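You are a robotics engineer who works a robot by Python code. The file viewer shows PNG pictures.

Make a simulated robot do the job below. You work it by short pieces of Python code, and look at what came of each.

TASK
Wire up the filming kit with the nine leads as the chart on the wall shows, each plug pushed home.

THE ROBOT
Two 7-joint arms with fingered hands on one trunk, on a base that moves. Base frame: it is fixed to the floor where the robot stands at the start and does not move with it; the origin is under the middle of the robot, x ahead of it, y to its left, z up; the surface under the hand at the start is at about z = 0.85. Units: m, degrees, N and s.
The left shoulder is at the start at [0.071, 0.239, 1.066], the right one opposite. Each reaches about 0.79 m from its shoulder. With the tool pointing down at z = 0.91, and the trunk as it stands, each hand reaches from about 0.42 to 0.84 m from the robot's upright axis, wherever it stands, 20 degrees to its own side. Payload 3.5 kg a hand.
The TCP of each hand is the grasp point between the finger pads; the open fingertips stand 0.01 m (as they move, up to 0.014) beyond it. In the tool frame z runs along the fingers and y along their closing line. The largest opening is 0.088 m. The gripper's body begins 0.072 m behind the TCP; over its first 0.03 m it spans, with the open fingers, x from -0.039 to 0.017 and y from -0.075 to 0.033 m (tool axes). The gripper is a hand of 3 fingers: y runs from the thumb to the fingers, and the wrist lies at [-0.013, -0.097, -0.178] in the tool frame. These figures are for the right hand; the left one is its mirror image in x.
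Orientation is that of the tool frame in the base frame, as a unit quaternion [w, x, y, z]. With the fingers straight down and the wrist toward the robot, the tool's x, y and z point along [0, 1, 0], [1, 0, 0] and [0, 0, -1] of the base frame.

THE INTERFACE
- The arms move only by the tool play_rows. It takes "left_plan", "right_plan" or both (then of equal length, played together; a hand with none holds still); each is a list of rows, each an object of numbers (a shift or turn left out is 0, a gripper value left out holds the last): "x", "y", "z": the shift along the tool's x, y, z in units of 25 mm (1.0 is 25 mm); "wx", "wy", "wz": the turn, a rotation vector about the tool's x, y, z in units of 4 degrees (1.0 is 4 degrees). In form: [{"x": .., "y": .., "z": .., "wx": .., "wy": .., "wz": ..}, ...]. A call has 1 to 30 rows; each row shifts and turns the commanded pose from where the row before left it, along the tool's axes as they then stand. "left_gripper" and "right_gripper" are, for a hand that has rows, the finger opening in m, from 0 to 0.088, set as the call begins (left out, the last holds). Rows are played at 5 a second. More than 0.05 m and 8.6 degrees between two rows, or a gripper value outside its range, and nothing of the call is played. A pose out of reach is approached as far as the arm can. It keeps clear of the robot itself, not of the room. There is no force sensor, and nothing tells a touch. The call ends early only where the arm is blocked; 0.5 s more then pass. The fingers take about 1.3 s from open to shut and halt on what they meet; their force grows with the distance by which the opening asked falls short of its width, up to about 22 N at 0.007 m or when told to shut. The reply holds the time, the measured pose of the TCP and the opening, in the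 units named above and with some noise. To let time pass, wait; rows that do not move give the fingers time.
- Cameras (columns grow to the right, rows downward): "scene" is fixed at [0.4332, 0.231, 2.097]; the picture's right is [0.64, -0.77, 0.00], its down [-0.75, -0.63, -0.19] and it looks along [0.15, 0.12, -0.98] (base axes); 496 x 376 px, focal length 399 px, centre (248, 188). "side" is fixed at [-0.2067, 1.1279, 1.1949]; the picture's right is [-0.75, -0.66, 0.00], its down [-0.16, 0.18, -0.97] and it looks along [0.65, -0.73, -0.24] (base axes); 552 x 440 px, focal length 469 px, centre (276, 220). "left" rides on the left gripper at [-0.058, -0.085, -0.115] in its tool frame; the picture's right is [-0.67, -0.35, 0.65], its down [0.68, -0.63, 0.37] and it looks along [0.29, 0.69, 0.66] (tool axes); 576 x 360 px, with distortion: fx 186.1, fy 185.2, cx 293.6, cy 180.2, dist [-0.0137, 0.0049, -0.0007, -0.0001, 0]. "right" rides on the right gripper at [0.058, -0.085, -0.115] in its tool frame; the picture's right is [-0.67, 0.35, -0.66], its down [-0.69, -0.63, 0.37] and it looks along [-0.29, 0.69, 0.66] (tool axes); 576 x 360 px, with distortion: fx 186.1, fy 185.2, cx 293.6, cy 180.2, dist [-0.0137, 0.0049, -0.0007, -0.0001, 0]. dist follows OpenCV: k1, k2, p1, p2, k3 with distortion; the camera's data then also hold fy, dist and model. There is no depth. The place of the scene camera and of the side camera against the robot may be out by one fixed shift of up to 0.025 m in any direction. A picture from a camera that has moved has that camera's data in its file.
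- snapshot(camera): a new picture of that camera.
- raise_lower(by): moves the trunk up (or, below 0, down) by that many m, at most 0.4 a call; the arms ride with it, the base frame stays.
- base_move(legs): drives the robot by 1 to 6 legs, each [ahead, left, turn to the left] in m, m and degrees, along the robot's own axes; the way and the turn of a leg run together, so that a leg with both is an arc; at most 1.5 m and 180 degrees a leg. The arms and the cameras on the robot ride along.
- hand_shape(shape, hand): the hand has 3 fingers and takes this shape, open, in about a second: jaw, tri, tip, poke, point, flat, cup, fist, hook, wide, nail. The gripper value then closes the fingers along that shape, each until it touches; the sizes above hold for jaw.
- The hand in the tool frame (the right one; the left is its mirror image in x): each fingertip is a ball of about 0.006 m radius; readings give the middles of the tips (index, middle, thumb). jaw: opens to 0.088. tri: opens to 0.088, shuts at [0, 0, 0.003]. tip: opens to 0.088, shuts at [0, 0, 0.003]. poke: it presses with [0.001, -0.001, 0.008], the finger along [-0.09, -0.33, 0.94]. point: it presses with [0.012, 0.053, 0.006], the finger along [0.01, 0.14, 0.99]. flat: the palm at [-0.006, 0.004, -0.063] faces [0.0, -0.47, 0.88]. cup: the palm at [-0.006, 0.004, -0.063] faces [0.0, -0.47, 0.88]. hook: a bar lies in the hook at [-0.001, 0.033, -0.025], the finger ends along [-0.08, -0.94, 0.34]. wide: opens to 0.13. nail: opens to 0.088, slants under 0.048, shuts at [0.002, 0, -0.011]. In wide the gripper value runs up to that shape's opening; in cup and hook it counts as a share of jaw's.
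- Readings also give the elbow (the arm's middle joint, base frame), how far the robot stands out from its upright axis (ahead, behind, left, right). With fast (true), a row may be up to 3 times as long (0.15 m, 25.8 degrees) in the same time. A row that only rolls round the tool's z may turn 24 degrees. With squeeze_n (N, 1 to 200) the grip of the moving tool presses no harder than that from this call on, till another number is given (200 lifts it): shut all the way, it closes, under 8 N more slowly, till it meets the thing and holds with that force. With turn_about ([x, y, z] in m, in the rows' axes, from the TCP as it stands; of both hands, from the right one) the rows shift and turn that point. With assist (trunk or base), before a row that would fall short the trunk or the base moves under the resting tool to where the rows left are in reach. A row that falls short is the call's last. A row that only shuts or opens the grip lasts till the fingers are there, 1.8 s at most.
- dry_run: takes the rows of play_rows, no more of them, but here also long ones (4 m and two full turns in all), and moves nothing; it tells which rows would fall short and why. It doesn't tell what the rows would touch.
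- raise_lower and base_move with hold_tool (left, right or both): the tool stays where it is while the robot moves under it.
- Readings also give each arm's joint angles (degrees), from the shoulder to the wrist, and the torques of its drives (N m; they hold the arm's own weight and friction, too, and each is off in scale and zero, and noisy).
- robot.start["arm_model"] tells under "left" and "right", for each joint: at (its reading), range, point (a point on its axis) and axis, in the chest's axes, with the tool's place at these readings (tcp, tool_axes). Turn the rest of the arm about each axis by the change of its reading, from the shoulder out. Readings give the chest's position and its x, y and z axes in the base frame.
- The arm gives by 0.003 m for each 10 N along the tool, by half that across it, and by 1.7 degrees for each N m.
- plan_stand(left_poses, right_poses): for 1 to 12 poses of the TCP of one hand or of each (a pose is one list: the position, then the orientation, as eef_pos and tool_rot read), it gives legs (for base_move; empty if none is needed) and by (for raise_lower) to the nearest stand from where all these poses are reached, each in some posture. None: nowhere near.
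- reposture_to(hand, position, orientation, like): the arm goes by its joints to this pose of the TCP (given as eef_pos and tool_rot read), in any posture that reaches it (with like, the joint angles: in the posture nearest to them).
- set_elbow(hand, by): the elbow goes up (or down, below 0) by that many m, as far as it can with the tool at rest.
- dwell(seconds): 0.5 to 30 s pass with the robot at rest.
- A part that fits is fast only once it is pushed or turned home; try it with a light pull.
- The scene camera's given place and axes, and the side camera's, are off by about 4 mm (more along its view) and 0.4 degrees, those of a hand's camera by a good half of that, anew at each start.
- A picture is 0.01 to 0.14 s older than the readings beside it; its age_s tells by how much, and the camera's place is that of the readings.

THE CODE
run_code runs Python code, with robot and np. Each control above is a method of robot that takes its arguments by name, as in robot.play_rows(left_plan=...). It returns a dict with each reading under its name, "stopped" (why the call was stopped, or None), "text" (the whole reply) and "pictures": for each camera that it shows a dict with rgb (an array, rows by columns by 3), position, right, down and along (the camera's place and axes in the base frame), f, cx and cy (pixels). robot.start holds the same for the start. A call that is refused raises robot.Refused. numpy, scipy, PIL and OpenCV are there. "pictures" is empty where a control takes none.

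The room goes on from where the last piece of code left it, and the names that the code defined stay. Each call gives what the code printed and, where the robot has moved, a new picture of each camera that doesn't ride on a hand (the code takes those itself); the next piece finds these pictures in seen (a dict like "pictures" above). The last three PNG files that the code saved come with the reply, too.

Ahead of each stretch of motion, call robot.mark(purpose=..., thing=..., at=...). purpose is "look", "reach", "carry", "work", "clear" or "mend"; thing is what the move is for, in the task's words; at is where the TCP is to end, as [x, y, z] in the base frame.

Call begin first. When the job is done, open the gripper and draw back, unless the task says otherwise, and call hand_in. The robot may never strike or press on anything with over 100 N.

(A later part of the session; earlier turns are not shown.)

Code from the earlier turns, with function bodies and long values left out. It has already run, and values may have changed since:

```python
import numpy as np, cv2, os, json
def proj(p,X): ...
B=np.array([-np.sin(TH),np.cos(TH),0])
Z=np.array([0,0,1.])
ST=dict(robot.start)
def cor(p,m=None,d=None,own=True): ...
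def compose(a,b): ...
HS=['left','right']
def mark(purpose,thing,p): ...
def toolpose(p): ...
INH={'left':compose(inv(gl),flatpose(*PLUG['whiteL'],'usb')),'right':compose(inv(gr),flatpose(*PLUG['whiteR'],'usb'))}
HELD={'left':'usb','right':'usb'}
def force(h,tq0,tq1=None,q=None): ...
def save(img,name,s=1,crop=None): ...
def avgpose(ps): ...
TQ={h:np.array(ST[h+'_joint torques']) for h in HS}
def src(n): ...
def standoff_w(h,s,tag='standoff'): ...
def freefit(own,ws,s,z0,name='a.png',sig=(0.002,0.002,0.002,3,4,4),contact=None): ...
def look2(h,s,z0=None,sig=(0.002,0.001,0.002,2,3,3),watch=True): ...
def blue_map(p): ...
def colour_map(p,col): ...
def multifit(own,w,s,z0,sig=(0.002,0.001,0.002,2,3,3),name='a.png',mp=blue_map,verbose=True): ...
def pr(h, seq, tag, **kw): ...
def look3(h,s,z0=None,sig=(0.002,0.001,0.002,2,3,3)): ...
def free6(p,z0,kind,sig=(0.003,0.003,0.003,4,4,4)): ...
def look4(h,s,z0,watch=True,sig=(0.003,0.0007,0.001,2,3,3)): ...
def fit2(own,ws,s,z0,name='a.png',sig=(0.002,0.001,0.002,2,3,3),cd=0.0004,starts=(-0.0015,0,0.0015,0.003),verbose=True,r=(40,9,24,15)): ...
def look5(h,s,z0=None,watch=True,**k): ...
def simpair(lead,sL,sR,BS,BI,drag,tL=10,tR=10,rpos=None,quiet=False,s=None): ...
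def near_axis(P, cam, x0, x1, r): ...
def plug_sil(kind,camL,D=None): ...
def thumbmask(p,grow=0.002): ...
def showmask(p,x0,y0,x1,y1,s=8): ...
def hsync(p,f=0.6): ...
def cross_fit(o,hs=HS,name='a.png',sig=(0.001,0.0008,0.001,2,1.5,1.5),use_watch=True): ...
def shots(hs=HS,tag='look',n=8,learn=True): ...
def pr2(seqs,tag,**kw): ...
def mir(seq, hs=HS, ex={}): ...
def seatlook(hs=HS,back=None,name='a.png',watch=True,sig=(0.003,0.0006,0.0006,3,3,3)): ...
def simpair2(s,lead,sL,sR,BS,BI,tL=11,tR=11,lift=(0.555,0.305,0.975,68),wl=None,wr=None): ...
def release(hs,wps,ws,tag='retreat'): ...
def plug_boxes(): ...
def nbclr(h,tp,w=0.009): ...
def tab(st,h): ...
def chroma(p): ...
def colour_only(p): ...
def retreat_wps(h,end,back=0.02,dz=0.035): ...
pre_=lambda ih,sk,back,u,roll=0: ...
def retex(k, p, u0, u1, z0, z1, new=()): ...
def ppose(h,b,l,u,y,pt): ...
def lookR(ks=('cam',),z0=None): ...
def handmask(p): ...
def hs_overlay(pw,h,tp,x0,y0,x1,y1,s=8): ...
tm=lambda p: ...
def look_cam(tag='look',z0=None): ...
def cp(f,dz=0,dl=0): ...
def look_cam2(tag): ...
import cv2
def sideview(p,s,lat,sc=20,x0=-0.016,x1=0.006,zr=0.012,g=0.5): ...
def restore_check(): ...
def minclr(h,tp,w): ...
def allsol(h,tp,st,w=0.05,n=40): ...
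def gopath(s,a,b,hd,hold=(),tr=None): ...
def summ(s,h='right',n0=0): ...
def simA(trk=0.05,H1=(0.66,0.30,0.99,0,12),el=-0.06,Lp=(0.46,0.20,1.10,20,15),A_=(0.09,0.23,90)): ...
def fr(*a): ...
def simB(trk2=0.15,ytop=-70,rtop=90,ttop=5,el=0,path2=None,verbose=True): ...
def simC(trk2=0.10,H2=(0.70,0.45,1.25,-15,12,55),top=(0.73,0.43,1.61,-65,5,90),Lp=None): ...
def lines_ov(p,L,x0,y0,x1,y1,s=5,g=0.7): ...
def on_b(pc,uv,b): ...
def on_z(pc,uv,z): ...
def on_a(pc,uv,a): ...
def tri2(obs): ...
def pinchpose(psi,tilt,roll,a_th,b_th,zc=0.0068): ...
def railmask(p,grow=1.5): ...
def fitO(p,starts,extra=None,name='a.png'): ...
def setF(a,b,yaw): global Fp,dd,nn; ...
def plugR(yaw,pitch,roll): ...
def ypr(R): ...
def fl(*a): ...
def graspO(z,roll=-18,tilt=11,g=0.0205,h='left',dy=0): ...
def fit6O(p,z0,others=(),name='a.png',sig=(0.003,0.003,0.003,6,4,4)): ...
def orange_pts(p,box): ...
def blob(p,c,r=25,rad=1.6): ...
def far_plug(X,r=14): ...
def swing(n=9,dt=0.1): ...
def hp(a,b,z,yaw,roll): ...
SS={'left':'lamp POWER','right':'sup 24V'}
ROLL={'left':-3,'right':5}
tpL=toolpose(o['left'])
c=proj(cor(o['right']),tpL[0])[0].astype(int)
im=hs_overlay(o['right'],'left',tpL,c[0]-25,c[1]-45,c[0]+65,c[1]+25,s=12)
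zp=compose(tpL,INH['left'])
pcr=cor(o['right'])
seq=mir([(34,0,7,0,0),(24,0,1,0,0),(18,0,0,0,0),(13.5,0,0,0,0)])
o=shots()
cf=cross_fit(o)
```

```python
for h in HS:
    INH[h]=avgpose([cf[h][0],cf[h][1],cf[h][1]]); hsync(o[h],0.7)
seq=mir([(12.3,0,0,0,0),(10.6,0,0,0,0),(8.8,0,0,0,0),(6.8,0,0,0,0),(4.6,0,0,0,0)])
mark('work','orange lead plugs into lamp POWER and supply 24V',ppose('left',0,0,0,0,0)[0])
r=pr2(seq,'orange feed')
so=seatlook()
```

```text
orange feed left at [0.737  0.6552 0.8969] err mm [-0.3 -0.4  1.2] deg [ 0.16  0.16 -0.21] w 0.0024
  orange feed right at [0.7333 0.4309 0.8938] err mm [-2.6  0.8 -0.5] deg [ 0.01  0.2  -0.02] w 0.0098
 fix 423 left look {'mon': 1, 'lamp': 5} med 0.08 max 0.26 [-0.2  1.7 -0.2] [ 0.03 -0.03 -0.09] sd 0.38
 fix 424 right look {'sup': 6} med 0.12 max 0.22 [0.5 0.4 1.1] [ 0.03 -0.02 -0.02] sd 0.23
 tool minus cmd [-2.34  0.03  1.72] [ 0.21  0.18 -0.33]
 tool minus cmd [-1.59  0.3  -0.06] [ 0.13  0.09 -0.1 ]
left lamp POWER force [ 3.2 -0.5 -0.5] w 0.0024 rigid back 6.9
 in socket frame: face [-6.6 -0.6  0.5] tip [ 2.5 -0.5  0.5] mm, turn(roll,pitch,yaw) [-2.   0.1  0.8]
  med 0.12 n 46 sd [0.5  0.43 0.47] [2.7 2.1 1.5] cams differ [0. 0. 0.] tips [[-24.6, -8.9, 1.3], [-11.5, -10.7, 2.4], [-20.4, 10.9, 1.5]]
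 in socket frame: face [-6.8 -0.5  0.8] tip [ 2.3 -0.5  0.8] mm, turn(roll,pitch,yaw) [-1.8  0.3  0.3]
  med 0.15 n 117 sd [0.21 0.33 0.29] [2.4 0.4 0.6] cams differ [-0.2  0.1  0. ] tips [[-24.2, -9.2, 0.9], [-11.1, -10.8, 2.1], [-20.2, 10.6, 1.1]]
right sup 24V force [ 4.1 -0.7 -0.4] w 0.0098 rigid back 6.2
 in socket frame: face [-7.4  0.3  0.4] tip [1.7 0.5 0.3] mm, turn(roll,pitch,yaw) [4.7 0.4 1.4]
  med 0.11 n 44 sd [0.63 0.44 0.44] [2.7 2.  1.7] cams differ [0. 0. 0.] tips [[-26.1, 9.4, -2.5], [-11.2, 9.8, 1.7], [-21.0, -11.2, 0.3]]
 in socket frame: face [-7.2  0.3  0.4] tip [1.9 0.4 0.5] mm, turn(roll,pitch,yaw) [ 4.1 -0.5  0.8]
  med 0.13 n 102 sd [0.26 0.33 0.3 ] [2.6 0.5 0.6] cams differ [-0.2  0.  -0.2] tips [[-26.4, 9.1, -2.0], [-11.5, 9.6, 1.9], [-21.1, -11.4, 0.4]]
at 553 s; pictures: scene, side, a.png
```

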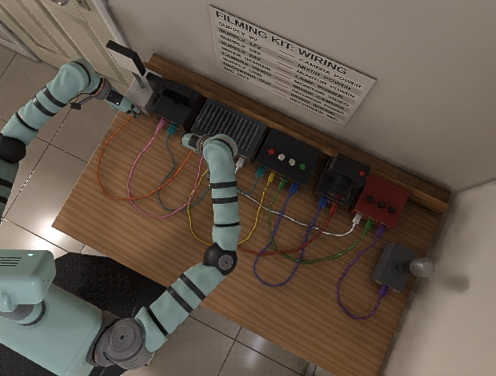

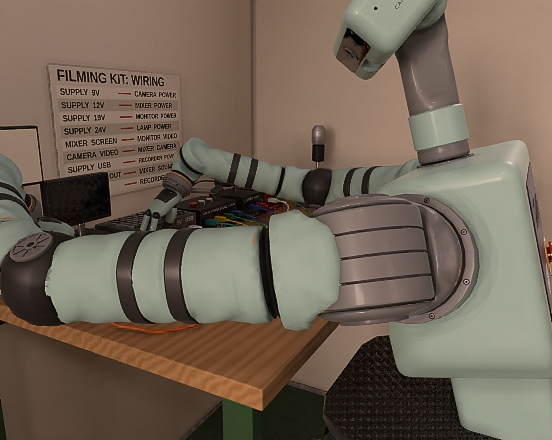

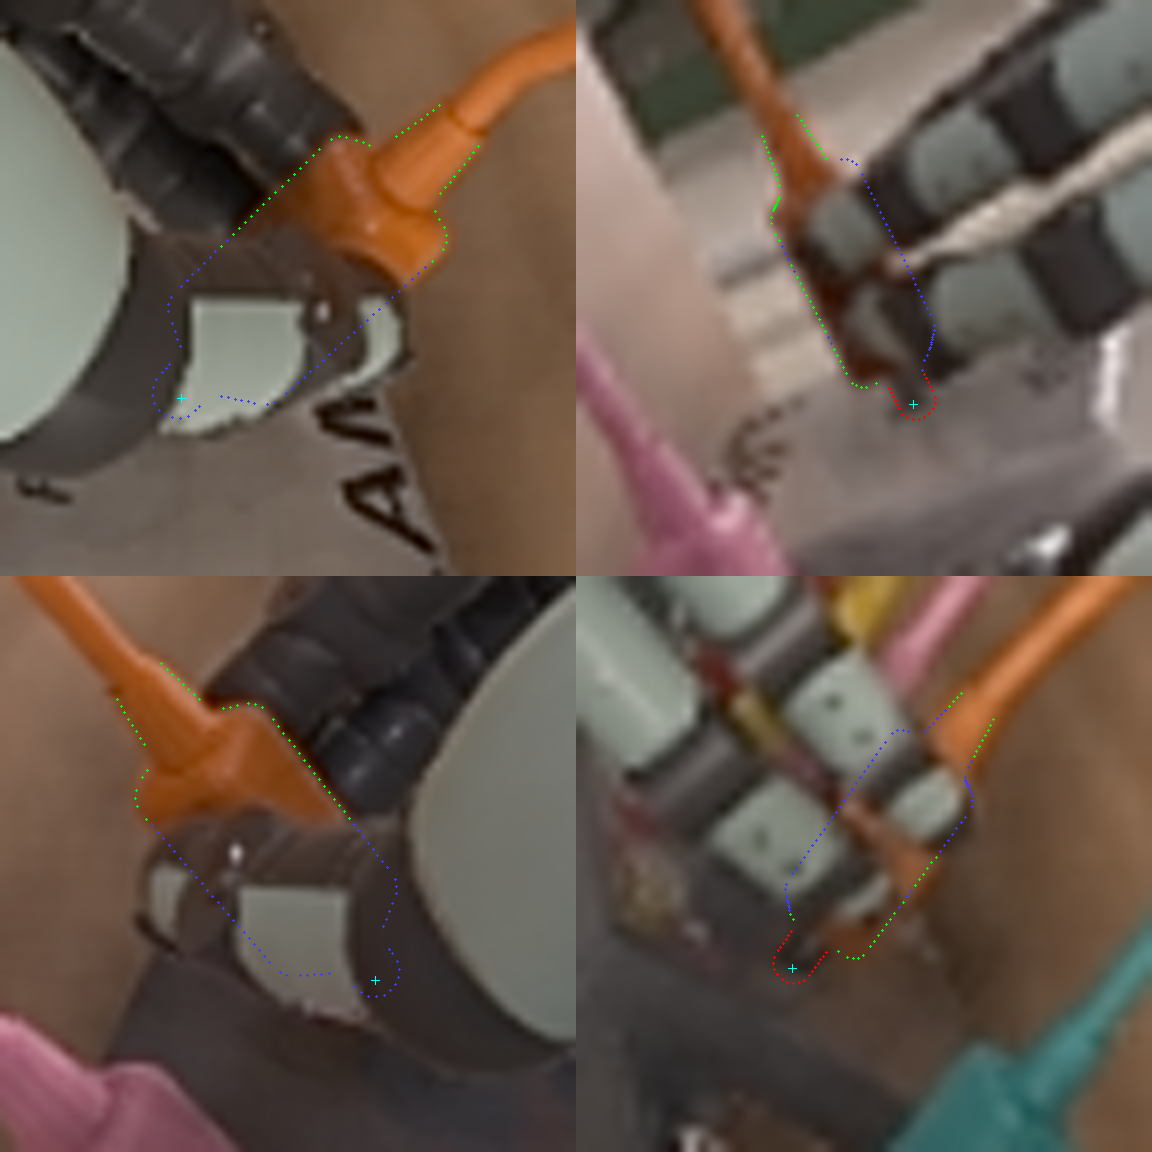

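```python
seq=mir([(2.8,.5,-.5,0,0),(.6,.9,-.9,-.3,-.5),(-1.6,1.3,-1.3,-.5,-1),(-3.6,1.6,-1.6,-.7,-1.3)],ex={'left':(0,0,-0.3)})
r=pr2(seq,'orange push',squeeze_n=17)
so=seatlook()
```

```text
orange push left at [0.7422 0.6564 0.8974] err mm [-3.3 -1.   4.1] deg [ 0.22  0.39 -0.38] w 0.0025
  orange push right at [0.7378 0.4297 0.8938] err mm [-6.3  1.4  1.6] deg [-0.02  0.06  0.15] w 0.0097
 fix 425 left look {'mon': 3, 'lamp': 4} med 0.11 max 0.29 [-0.2  2.1 -0.6] [ 0.08 -0.03 -0.14] sd 0.32
 fix 426 right look {'sup': 5} med 0.03 max 0.13 [-1.7  0.6 -0.2] [0.02 0.03 0.01] sd 0.23
 tool minus cmd [-4.42 -0.09  4.03] [ 0.16  0.34 -0.51]
 tool minus cmd [-5.01  1.11  1.14] [0.07 0.12 0.1 ]
left lamp POWER force [ 9.9 -0.  -1.9] w 0.0025 rigid back 0.8
 in socket frame: face [-3.8 -0.4  0.4] tip [ 5.3 -0.7  0.7] mm, turn(roll,pitch,yaw) [-1.5 -2.3 -1.9]
  med 0.11 n 55 sd [0.45 0.41 0.47] [2.7 2.  1.4] cams differ [0. 0. 0.] tips [[-26.0, -7.3, 1.8], [-7.9, -8.7, 3.4], [-20.0, 11.9, 2.4]]
 in socket frame: face [-4.3 -0.3  0.7] tip [ 4.8 -0.8  0.8] mm, turn(roll,pitch,yaw) [-1.4 -0.9 -3.2]
  med 0.16 n 127 sd [0.2  0.31 0.29] [2.3 0.5 0.5] cams differ [-0.1  0.1  0.1] tips [[-25.4, -8.1, 0.9], [-7.3, -9.0, 2.9], [-19.8, 11.3, 1.6]]
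right sup 24V force [ 8.3 -1.9  0.2] w 0.0097 rigid back 1.4
 in socket frame: face [-4.8  0.1  0.2] tip [4.3 0.5 0.4] mm, turn(roll,pitch,yaw) [ 4.3 -0.9  2.6]
  med 0.09 n 49 sd [0.58 0.44 0.44] [2.7 1.9 1.6] cams differ [0. 0. 0.] tips [[-24.9, 9.1, -1.2], [-10.4, 9.6, 0.9], [-19.4, -11.1, -0.4]]
 in socket frame: face [-4.6  0.3  0.1] tip [4.5 0.6 0.4] mm, turn(roll,pitch,yaw) [ 3.2 -1.6  2.2]
  med 0.12 n 100 sd [0.25 0.34 0.32] [2.6 0.6 0.6] cams differ [-0.2  0.  -0.3] tips [[-25.1, 8.8, -0.6], [-10.6, 9.3, 1.3], [-19.5, -11.4, -0.3]]
at 554 s; pictures: scene, side, a.png
```

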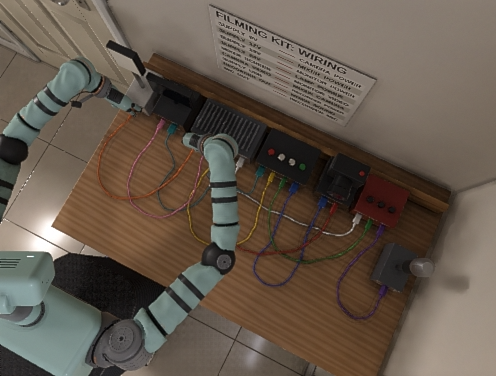

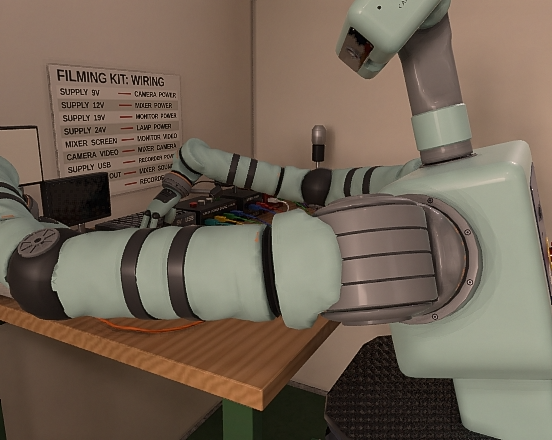

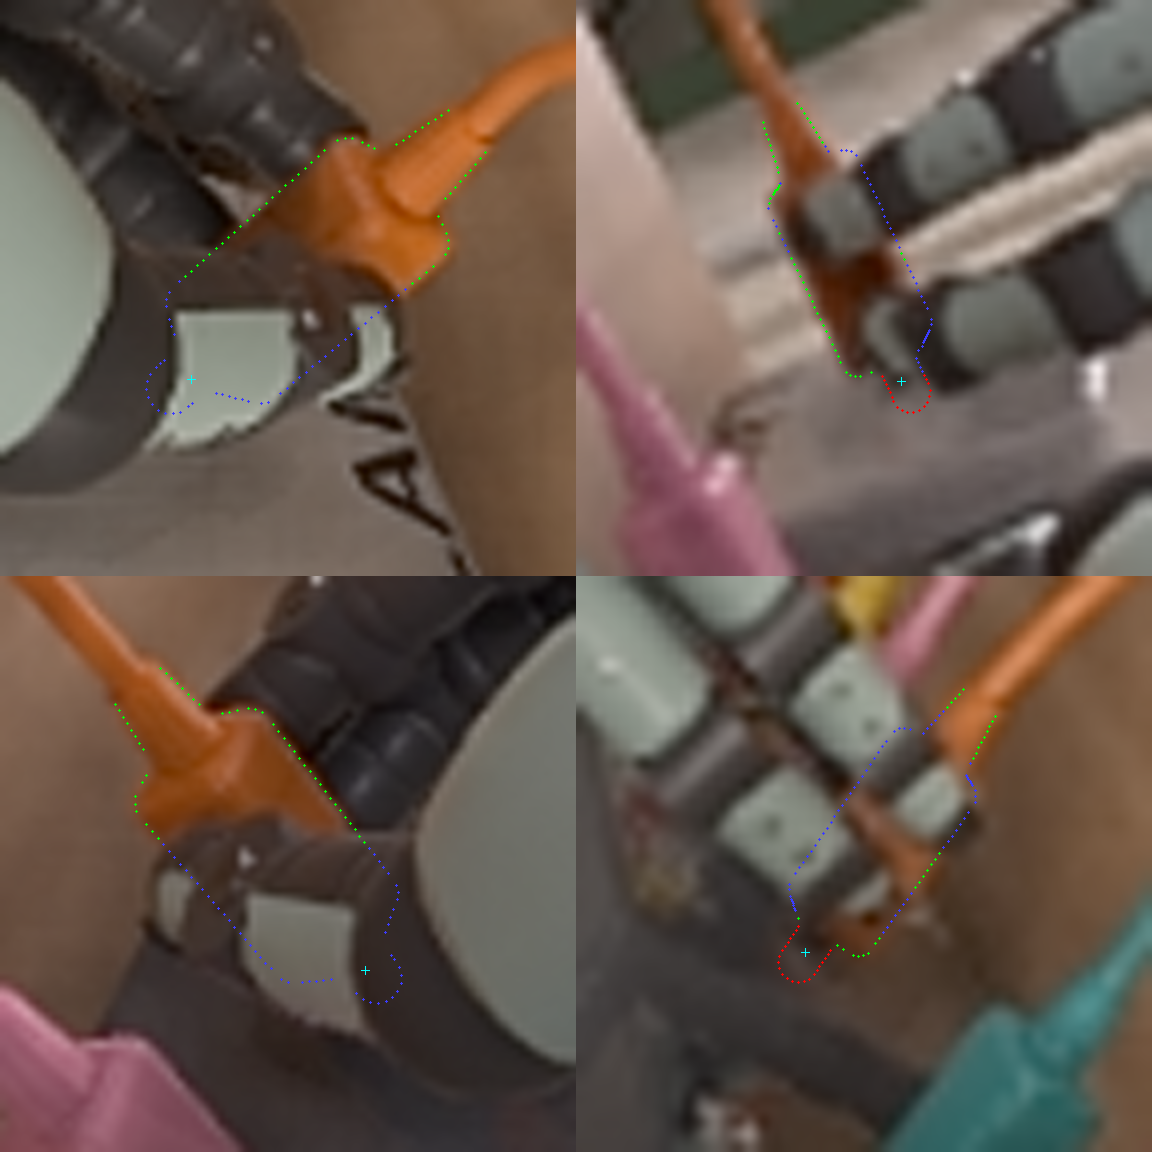

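```python
seq={'left':[(-4.6,1.0,-2.6,-.5,-1.6),(-6.0,0.6,-3.1,-.4,-1.9),(-7.2,0.5,-3.5,-.4,-2)],
     'right':[(-5.3,-1.4,-1.7,.5,-1.5),(-6.8,-1.4,-1.8,.5,-1.7),(-7.9,-1.4,-1.9,.5,-1.7)]}
r=pr2(seq,'orange push 2',squeeze_n=18)
so=seatlook()
```

```text
orange push 2 left at [0.745  0.6554 0.8944] err mm [-4.  -0.8  3. ] deg [-0.01  0.09 -0.19] w 0.0031
  orange push 2 right at [0.7426 0.4296 0.8936] err mm [-5.8  1.   1.8] deg [ 0.19 -0.    0.01] w 0.0089
 fix 427 left look {'mon': 4, 'lamp': 4} med 0.06 max 0.53 [0.3 0.8 0.6] [ 0.01 -0.06 -0.11] sd 0.31
 fix 428 right look {'sup': 5} med 0.11 max 0.15 [-0.1 -0.1  0.1] [ 0.06  0.03 -0.02] sd 0.23
 tool minus cmd [-4.17  0.34  3.27] [ 0.06  0.04 -0.43]
 tool minus cmd [-4.1   1.36  1.76] [0.24 0.01 0.01]
left lamp POWER force [ 9.2 -0.  -1.1] w 0.0031 rigid back -3.0
 in socket frame: face [-2.1 -0.3  0.2] tip [ 7.  -0.6  0.7] mm, turn(roll,pitch,yaw) [-1.9 -3.3 -2.1]
  med 0.15 n 58 sd [0.44 0.4  0.46] [2.6 2.  1.4] cams differ [0. 0. 0.] tips [[-22.4, -10.3, 0.1], [-4.6, -9.4, 1.7], [-17.0, 10.6, 0.3]]
 in socket frame: face [-1.9 -0.4  0.3] tip [ 7.2 -0.6  1. ] mm, turn(roll,pitch,yaw) [-2.  -4.7 -1.3]
  med 0.15 n 121 sd [0.2  0.3  0.31] [2.4 0.5 0.6] cams differ [0.1 0.  0. ] tips [[-22.8, -9.9, 0.6], [-5.0, -9.2, 1.7], [-17.1, 10.9, 0.7]]
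right sup 24V force [10.5 -2.3 -1.1] w 0.0089 rigid back -3.8
 in socket frame: face [-1.   0.2  0.4] tip [8.1 0.4 0.3] mm, turn(roll,pitch,yaw) [5.1 0.5 1.5]
  med 0.11 n 53 sd [0.59 0.44 0.43] [2.6 1.9 1.6] cams differ [0. 0. 0.] tips [[-20.9, 8.5, -2.2], [-9.1, 9.8, 0.6], [-21.3, -11.4, -0.6]]
 in socket frame: face [-0.6  0.2  0.6] tip [8.5 0.1 0.9] mm, turn(roll,pitch,yaw) [ 5.4 -2.1 -0.5]
  med 0.12 n 107 sd [0.25 0.35 0.32] [2.6 0.6 0.7] cams differ [-0.4  0.  -0.3] tips [[-21.7, 7.7, -1.4], [-9.8, 9.4, 0.8], [-21.4, -12.2, 0.2]]
at 555 s; pictures: scene, side, a.png
```

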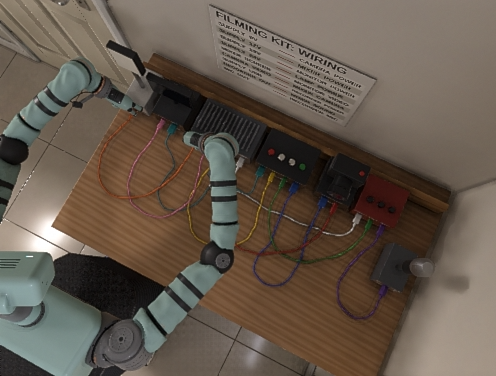

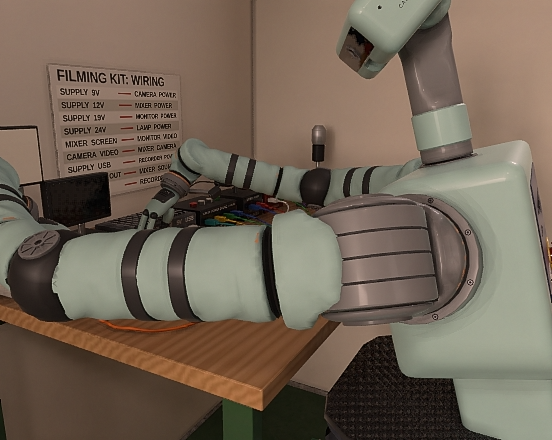

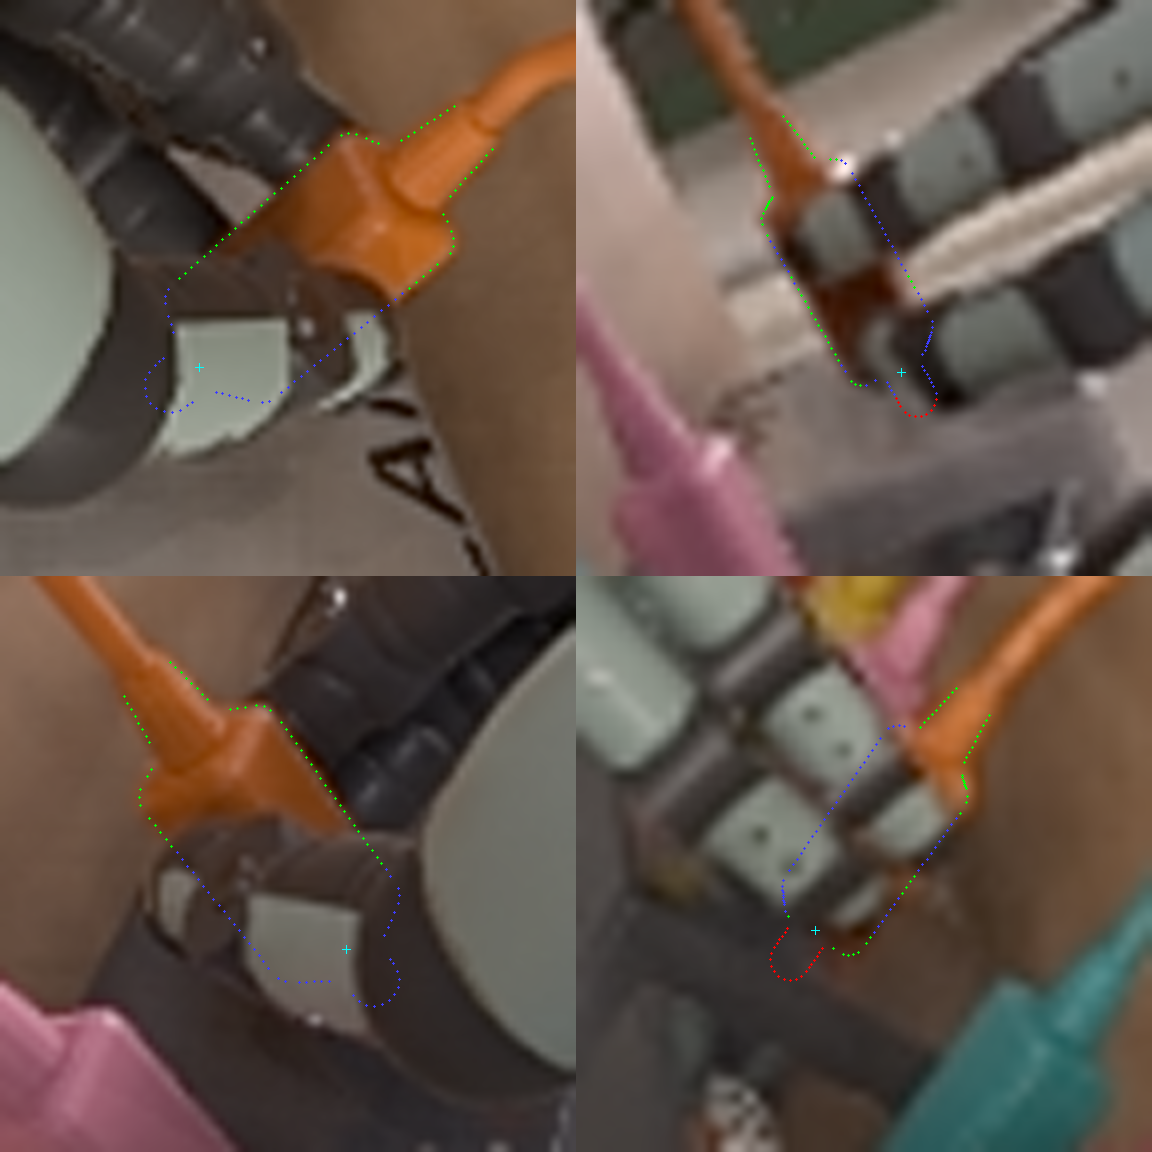

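```python
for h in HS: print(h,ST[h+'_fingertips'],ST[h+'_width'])
print(src('nbclr')); print(src('zoom'))
oR=so['right'][0]; oL=so['left'][0]
```

```text
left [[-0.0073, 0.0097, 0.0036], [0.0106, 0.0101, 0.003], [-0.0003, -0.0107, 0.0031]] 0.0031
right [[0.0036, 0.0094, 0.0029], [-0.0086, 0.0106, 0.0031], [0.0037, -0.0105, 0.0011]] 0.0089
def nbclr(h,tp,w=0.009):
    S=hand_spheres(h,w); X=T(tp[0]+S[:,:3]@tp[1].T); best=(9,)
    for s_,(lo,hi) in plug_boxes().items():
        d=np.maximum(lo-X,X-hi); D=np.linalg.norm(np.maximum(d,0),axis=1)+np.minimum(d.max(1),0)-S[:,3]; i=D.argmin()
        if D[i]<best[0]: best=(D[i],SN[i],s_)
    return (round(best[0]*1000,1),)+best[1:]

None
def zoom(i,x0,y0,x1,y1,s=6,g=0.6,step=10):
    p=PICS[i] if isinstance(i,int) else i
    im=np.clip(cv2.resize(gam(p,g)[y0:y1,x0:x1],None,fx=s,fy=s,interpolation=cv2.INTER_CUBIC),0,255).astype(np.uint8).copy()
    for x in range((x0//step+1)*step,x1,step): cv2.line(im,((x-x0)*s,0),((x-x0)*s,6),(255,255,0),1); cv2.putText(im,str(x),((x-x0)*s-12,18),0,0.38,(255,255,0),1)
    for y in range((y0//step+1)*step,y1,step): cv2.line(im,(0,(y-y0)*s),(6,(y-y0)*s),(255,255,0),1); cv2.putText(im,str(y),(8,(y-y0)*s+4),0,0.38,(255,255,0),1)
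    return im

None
at 555 s; pictures: none, as the robot has not moved
```

```python
seq={'left':[(-8.2,0.5,-2.9,-.4,-1.7),(-9.3,0.5,-2.6,-.4,-1.5),(-10.2,0.5,-2.6,-.4,-1.5)],
     'right':[(-8.3,-1.4,-1.9,.5,-1.7),(-8.7,-1.4,-1.9,.5,-1.7),(-9.0,-1.4,-1.9,.5,-1.7)]}
r=pr2(seq,'orange push 3',squeeze_n=19)
so=seatlook()
for h in HS: print(h,ST[h+'_fingertips'],ST[h+'_width'])
```

```text
orange push 3 left at [0.7474 0.6563 0.8955] err mm [-4.7  0.   3. ] deg [ 0.06  0.15 -0.45] w 0.003
  orange push 3 right at [0.7431 0.4295 0.894 ] err mm [-6.4  1.   2.2] deg [ 0.19 -0.    0.01] w 0.0089
 fix 429 left look {'mon': 5, 'lamp': 4} med 0.11 max 0.46 [-0.4  1.3 -0.8] [ 0.05 -0.01 -0.14] sd 0.31
 fix 430 right look {'sup': 4} med 0.08 max 0.15 [-0.9  0.4  0.1] [0.07 0.04 0.  ] sd 0.26
 tool minus cmd [-5.22  0.69  3.33] [ 0.22  0.21 -0.53]
 tool minus cmd [-4.63  1.36  1.98] [0.18 0.09 0.12]
left lamp POWER force [10.5 -0.  -2.5] w 0.003 rigid back -5.0
 in socket frame: face [-0.2 -0.4  0.3] tip [ 8.9 -0.7  0.7] mm, turn(roll,pitch,yaw) [-1.9 -2.1 -1.9]
  med 0.16 n 58 sd [0.44 0.4  0.46] [2.6 2.  1.4] cams differ [0. 0. 0.] tips [[-22.9, -8.5, -0.4], [-5.5, -8.8, 1.5], [-16.9, 11.1, 1.0]]
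 in socket frame: face [-0.  -0.5  0.3] tip [ 9.1 -0.8  0.8] mm, turn(roll,pitch,yaw) [-1.7 -2.6 -1.8]
  med 0.15 n 125 sd [0.2  0.3  0.31] [2.4 0.5 0.6] cams differ [ 0.1 -0.  -0. ] tips [[-23.1, -8.3, -0.1], [-5.7, -8.6, 1.6], [-17.0, 11.3, 1.1]]
right sup 24V force [11.5 -1.1 -1.8] w 0.0089 rigid back -4.4
 in socket frame: face [-0.8  0.2  0.4] tip [8.3 0.4 0.2] mm, turn(roll,pitch,yaw) [5.  0.9 1.2]
  med 0.10 n 54 sd [0.58 0.44 0.43] [2.6 1.9 1.6] cams differ [0. 0. 0.] tips [[-20.3, 8.9, -2.1], [-8.8, 9.7, 0.8], [-20.9, -11.6, -0.6]]
 in socket frame: face [-0.5  0.2  0.5] tip [8.6 0.2 0.6] mm, turn(roll,pitch,yaw) [ 4.8 -0.6 -0. ]
  med 0.14 n 112 sd [0.24 0.36 0.33] [2.5 0.6 0.7] cams differ [-0.3  0.  -0.2] tips [[-20.8, 8.4, -1.6], [-9.3, 9.5, 1.0], [-20.9, -12.0, -0.1]]
left [[-0.0077, 0.0084, 0.0046], [0.0097, 0.0099, 0.0039], [-0.0003, -0.0107, 0.0031]] 0.003
right [[0.0032, 0.0099, 0.003], [-0.0086, 0.0106, 0.0031], [0.0037, -0.0105, 0.0011]] 0.0089
at 556 s; pictures: scene, side, a.png
```

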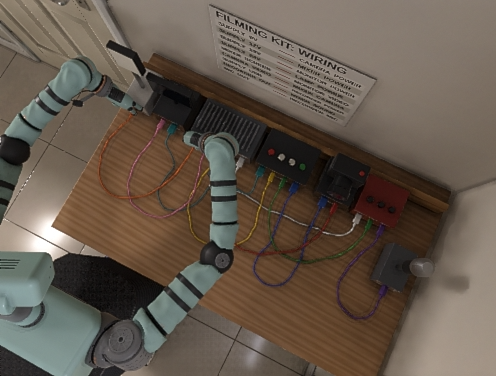

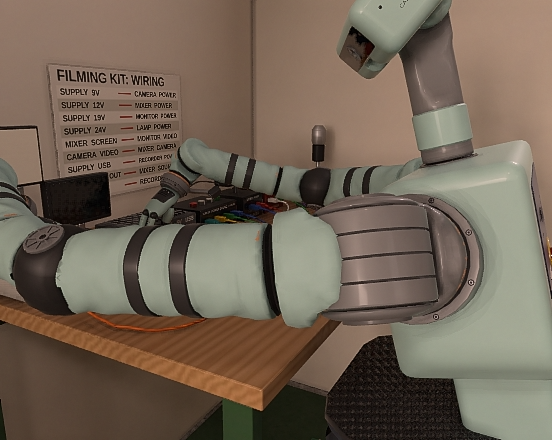

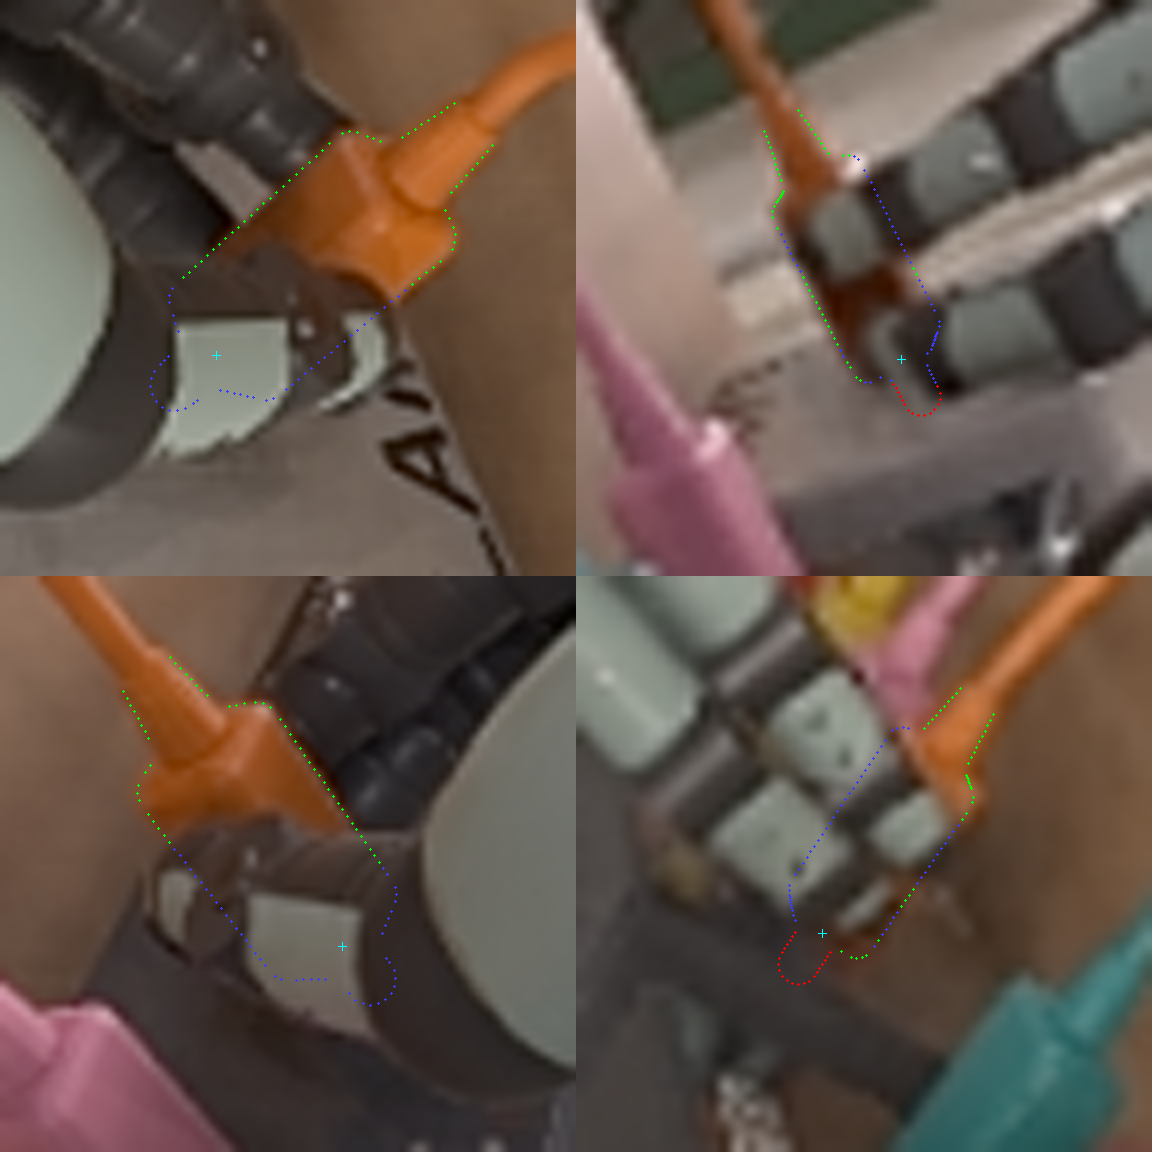

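```python
seq={'left':[(-10.9,0.3,-2.7,-.4,-1.5),(-11.5,0.3,-2.8,-.4,-1.5)],
     'right':[(-9.8,-1.4,-2.1,.5,-1.7),(-10.5,-1.4,-2.3,.5,-1.7)]}
r=pr2(seq,'orange push 4',squeeze_n=19)
so=seatlook()
for h in HS: print(h,ST[h+'_fingertips'],ST[h+'_width'])
```

```text
orange push 4 left at [0.7478 0.6549 0.8953] err mm [-5.6 -1.1  3. ] deg [ 0.07  0.26 -0.45] w 0.0026
  orange push 4 right at [0.7461 0.4286 0.8934] err mm [-4.8  0.   2. ] deg [ 0.19 -0.    0.01] w 0.0097
 fix 431 left look {'mon': 5, 'lamp': 4} med 0.10 max 0.46 [-0.3  0.6 -0.2] [ 0.03 -0.03 -0.13] sd 0.31
 fix 432 right look {'sup': 4} med 0.06 max 0.11 [0.8 0.4 0. ] [ 0.05 -0.01 -0.01] sd 0.25
 tool minus cmd [-5.85  0.58  3.32] [ 0.18  0.27 -0.49]
 tool minus cmd [-4.57  1.16  2.51] [0.24 0.07 0.03]
left lamp POWER force [12.3 -0.6 -2.1] w 0.0026 rigid back -5.6
 in socket frame: face [ 0.1 -0.4  0.3] tip [ 9.2 -0.7  0.7] mm, turn(roll,pitch,yaw) [-1.8 -2.2 -1.8]
  med 0.16 n 58 sd [0.44 0.4  0.46] [2.6 2.  1.4] cams differ [0. 0. 0.] tips [[-23.0, -8.2, -0.1], [-5.9, -9.5, 1.0], [-16.5, 10.8, 0.8]]
 in socket frame: face [ 0.2 -0.2  0.8] tip [ 9.3 -0.4  1.3] mm, turn(roll,pitch,yaw) [-1.5 -3.3 -1.3]
  med 0.17 n 111 sd [0.2  0.32 0.33] [2.4 0.6 0.6] cams differ [0.2 0.1 0.3] tips [[-23.2, -8.2, -0.0], [-6.1, -9.7, 0.7], [-16.5, 10.8, 0.6]]
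right sup 24V force [11.4 -0.7 -2.3] w 0.0097 rigid back -5.9
 in socket frame: face [-0.7  0.3  0.5] tip [8.4 0.4 0.4] mm, turn(roll,pitch,yaw) [4.7 0.6 0.8]
  med 0.11 n 53 sd [0.58 0.44 0.43] [2.7 1.9 1.7] cams differ [0. 0. 0.] tips [[-19.4, 8.6, -2.0], [-7.4, 9.3, 0.9], [-20.4, -10.9, -1.3]]
 in socket frame: face [-0.5  0.2  0.7] tip [8.6 0.1 0.9] mm, turn(roll,pitch,yaw) [ 4.3 -1.1 -0.5]
  med 0.12 n 108 sd [0.24 0.35 0.32] [2.6 0.6 0.7] cams differ [-0.4 -0.  -0.2] tips [[-19.8, 8.2, -1.6], [-7.7, 9.2, 1.0], [-20.3, -11.3, -1.0]]
left [[-0.0081, 0.0078, 0.0041], [0.0089, 0.0103, 0.0041], [-0.0003, -0.0107, 0.0031]] 0.0026
right [[0.0038, 0.0101, 0.003], [-0.0086, 0.0106, 0.0031], [0.0049, -0.0094, 0.0017]] 0.0097
at 556 s; pictures: scene, side, a.png
```

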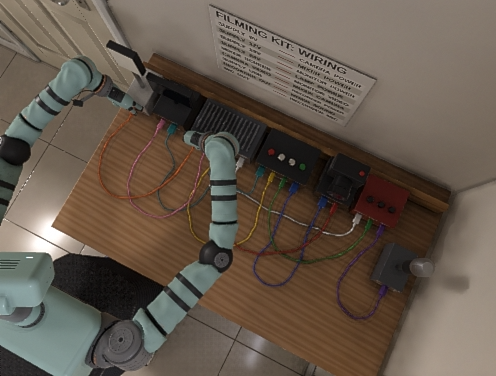

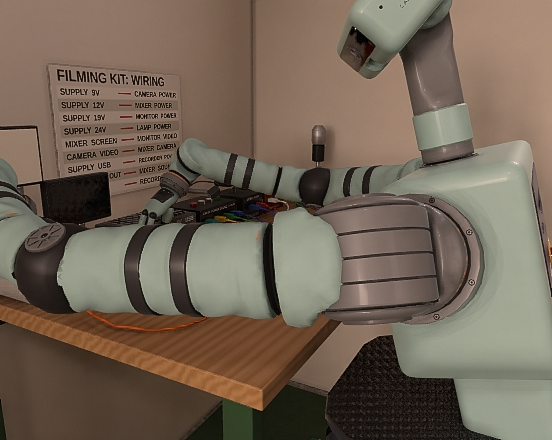

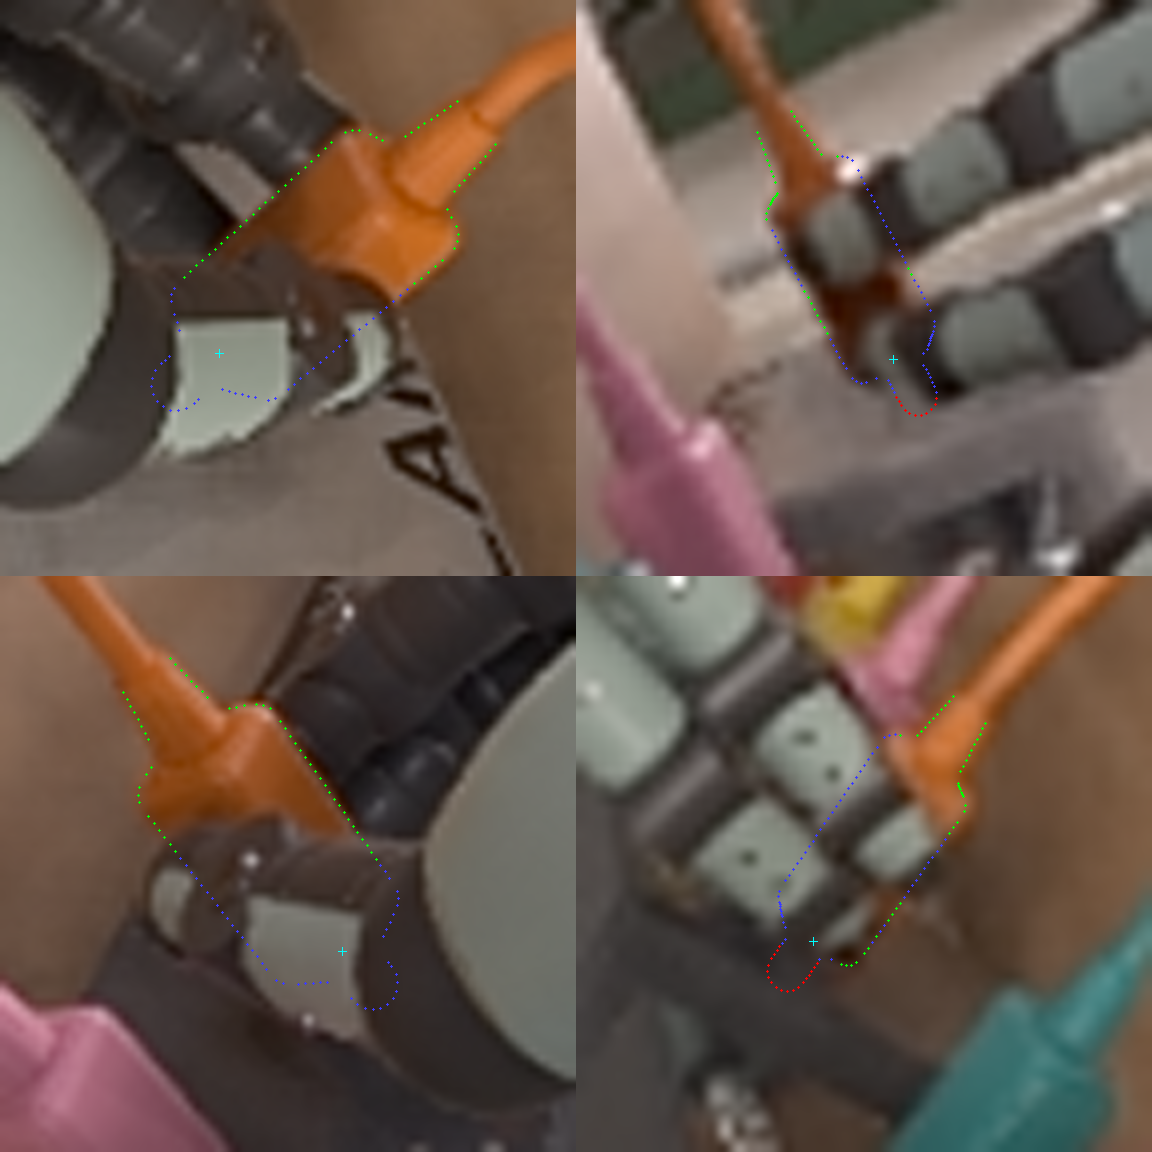

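```python
seq={'left':[(-9,0.4,-1.9,-.4,-1.5),(-6.6,0.5,-0.9,-.4,-1.4),(-4.6,0.5,-0.2,-.4,-1.3)],
     'right':[(-8.6,-1.0,-1.5,.5,-1.7),(-6.6,-0.6,-0.7,.5,-1.6),(-4.8,-0.3,-0.1,.5,-1.5)]}
r=pr2(seq,'orange ease')
for h in HS: print(h,force(h,TQ[h]),ST[h+'_fingertips'])
seq={'left':[(-4.4,0.5,-0.2,-.4,-1.3),(-3.2,0.5,0,-.4,-1.3),(-2,0.5,0.1,-.4,-1.3),(-1,0.5,0.2,-.4,-1.3)],
     'right':[(-4.6,-0.3,-0.1,.5,-1.5),(-3.4,-0.2,0,.5,-1.5),(-2.2,-0.1,0.1,.5,-1.5),(-1.2,0,0.2,.5,-1.5)]}
mark('work','light pull on the orange lead plugs',ppose('left',*seq['left'][-1])[0])
r=pr2(seq,'orange pull',squeeze_n=2)
so=seatlook(back=0.0003)
for h in HS: print(h,ST[h+'_fingertips'],ST[h+'_width'])
```

```text
orange ease left at [0.7447 0.6571 0.8959] err mm [-1.8  0.9  0.9] deg [ 0.18  0.18 -0.22] w 0.0026
  orange ease right at [0.745  0.4303 0.8933] err mm [-0.3  0.7 -0.3] deg [ 0.08 -0.08  0.12] w 0.0104
left [0.3 0.2 0.7] [[-0.0044, 0.0082, 0.0035], [0.0101, 0.0108, 0.0041], [0.002, -0.0108, 0.0031]]
right [ 3.6 -0.1 -0.4] [[0.0038, 0.0101, 0.003], [-0.0086, 0.0106, 0.0031], [0.0032, -0.0097, 0.0009]]
  orange pull left at [0.7432 0.6556 0.8976] err mm [ 0.3 -0.6  2.2] deg [ 0.28  0.05 -0.21] w 0.0023
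  orange pull right at [0.7434 0.4304 0.8928] err mm [ 1.7  0.5 -1.1] deg [ 0.2  -0.2   0.01] w 0.0113
 fix 433 left look {'mon': 3, 'lamp': 4} med 0.07 max 0.45 [-1.1  1.5 -0.5] [ 0.05 -0.01 -0.13] sd 0.32
 fix 434 right look {'sup': 5} med 0.08 max 0.13 [ 0.8  0.1 -0.3] [ 0.06 -0.   -0.03] sd 0.23
 tool minus cmd [-1.    0.97  0.87] [ 0.25  0.13 -0.31]
 tool minus cmd [ 1.47  0.45 -0.91] [ 0.13  0.01 -0.15]
left lamp POWER force [-5.2  0.3 -0.4] w 0.0023 rigid back 0.0
 in socket frame: face [-0.1 -0.4  0.4] tip [ 9.  -1.   0.8] mm, turn(roll,pitch,yaw) [-1.9 -2.6 -3.4]
  med 0.13 n 53 sd [0.5  0.42 0.47] [2.7 2.1 1.4] cams differ [0. 0. 0.] tips [[-25.5, -9.7, 0.3], [-11.2, -10.0, 2.9], [-19.4, 12.5, 2.1]]
 in socket frame: face [-0.3 -0.7  0.2] tip [ 8.8 -1.5  0.4] mm, turn(roll,pitch,yaw) [-2.7 -1.1 -4.9]
  med 0.17 n 122 sd [0.21 0.32 0.3 ] [2.4 0.5 0.6] cams differ [ 0.2 -0.  -0. ] tips [[-25.0, -10.0, -0.4], [-10.8, -10.1, 2.6], [-19.5, 12.2, 1.9]]
right sup 24V force [-1.2 -0.3 -1.8] w 0.0113 rigid back -2.7
 in socket frame: face [-0.9  0.2  0.4] tip [8.2 0.5 0.4] mm, turn(roll,pitch,yaw) [4.3 0.4 1.5]
  med 0.09 n 51 sd [0.59 0.43 0.43] [2.6 1.9 1.6] cams differ [0. 0. 0.] tips [[-22.4, 10.4, -2.0], [-10.2, 10.6, 0.8], [-18.4, -12.8, -1.5]]
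 in socket frame: face [-0.6  0.3  0.6] tip [8.5 0.3 0.8] mm, turn(roll,pitch,yaw) [ 4.  -1.2  0.2]
  med 0.12 n 109 sd [0.24 0.34 0.31] [2.6 0.6 0.6] cams differ [-0.2  0.  -0.2] tips [[-22.9, 9.9, -1.4], [-10.7, 10.4, 1.0], [-18.4, -13.2, -1.2]]
left [[-0.0055, 0.0092, 0.0049], [0.0088, 0.011, 0.0031], [0.0028, -0.0122, 0.0029]] 0.0023
right [[0.0037, 0.0109, 0.0022], [-0.0088, 0.0111, 0.0025], [-0.0003, -0.0123, 0.0022]] 0.0113
at 559 s; pictures: scene, side, a.png
```

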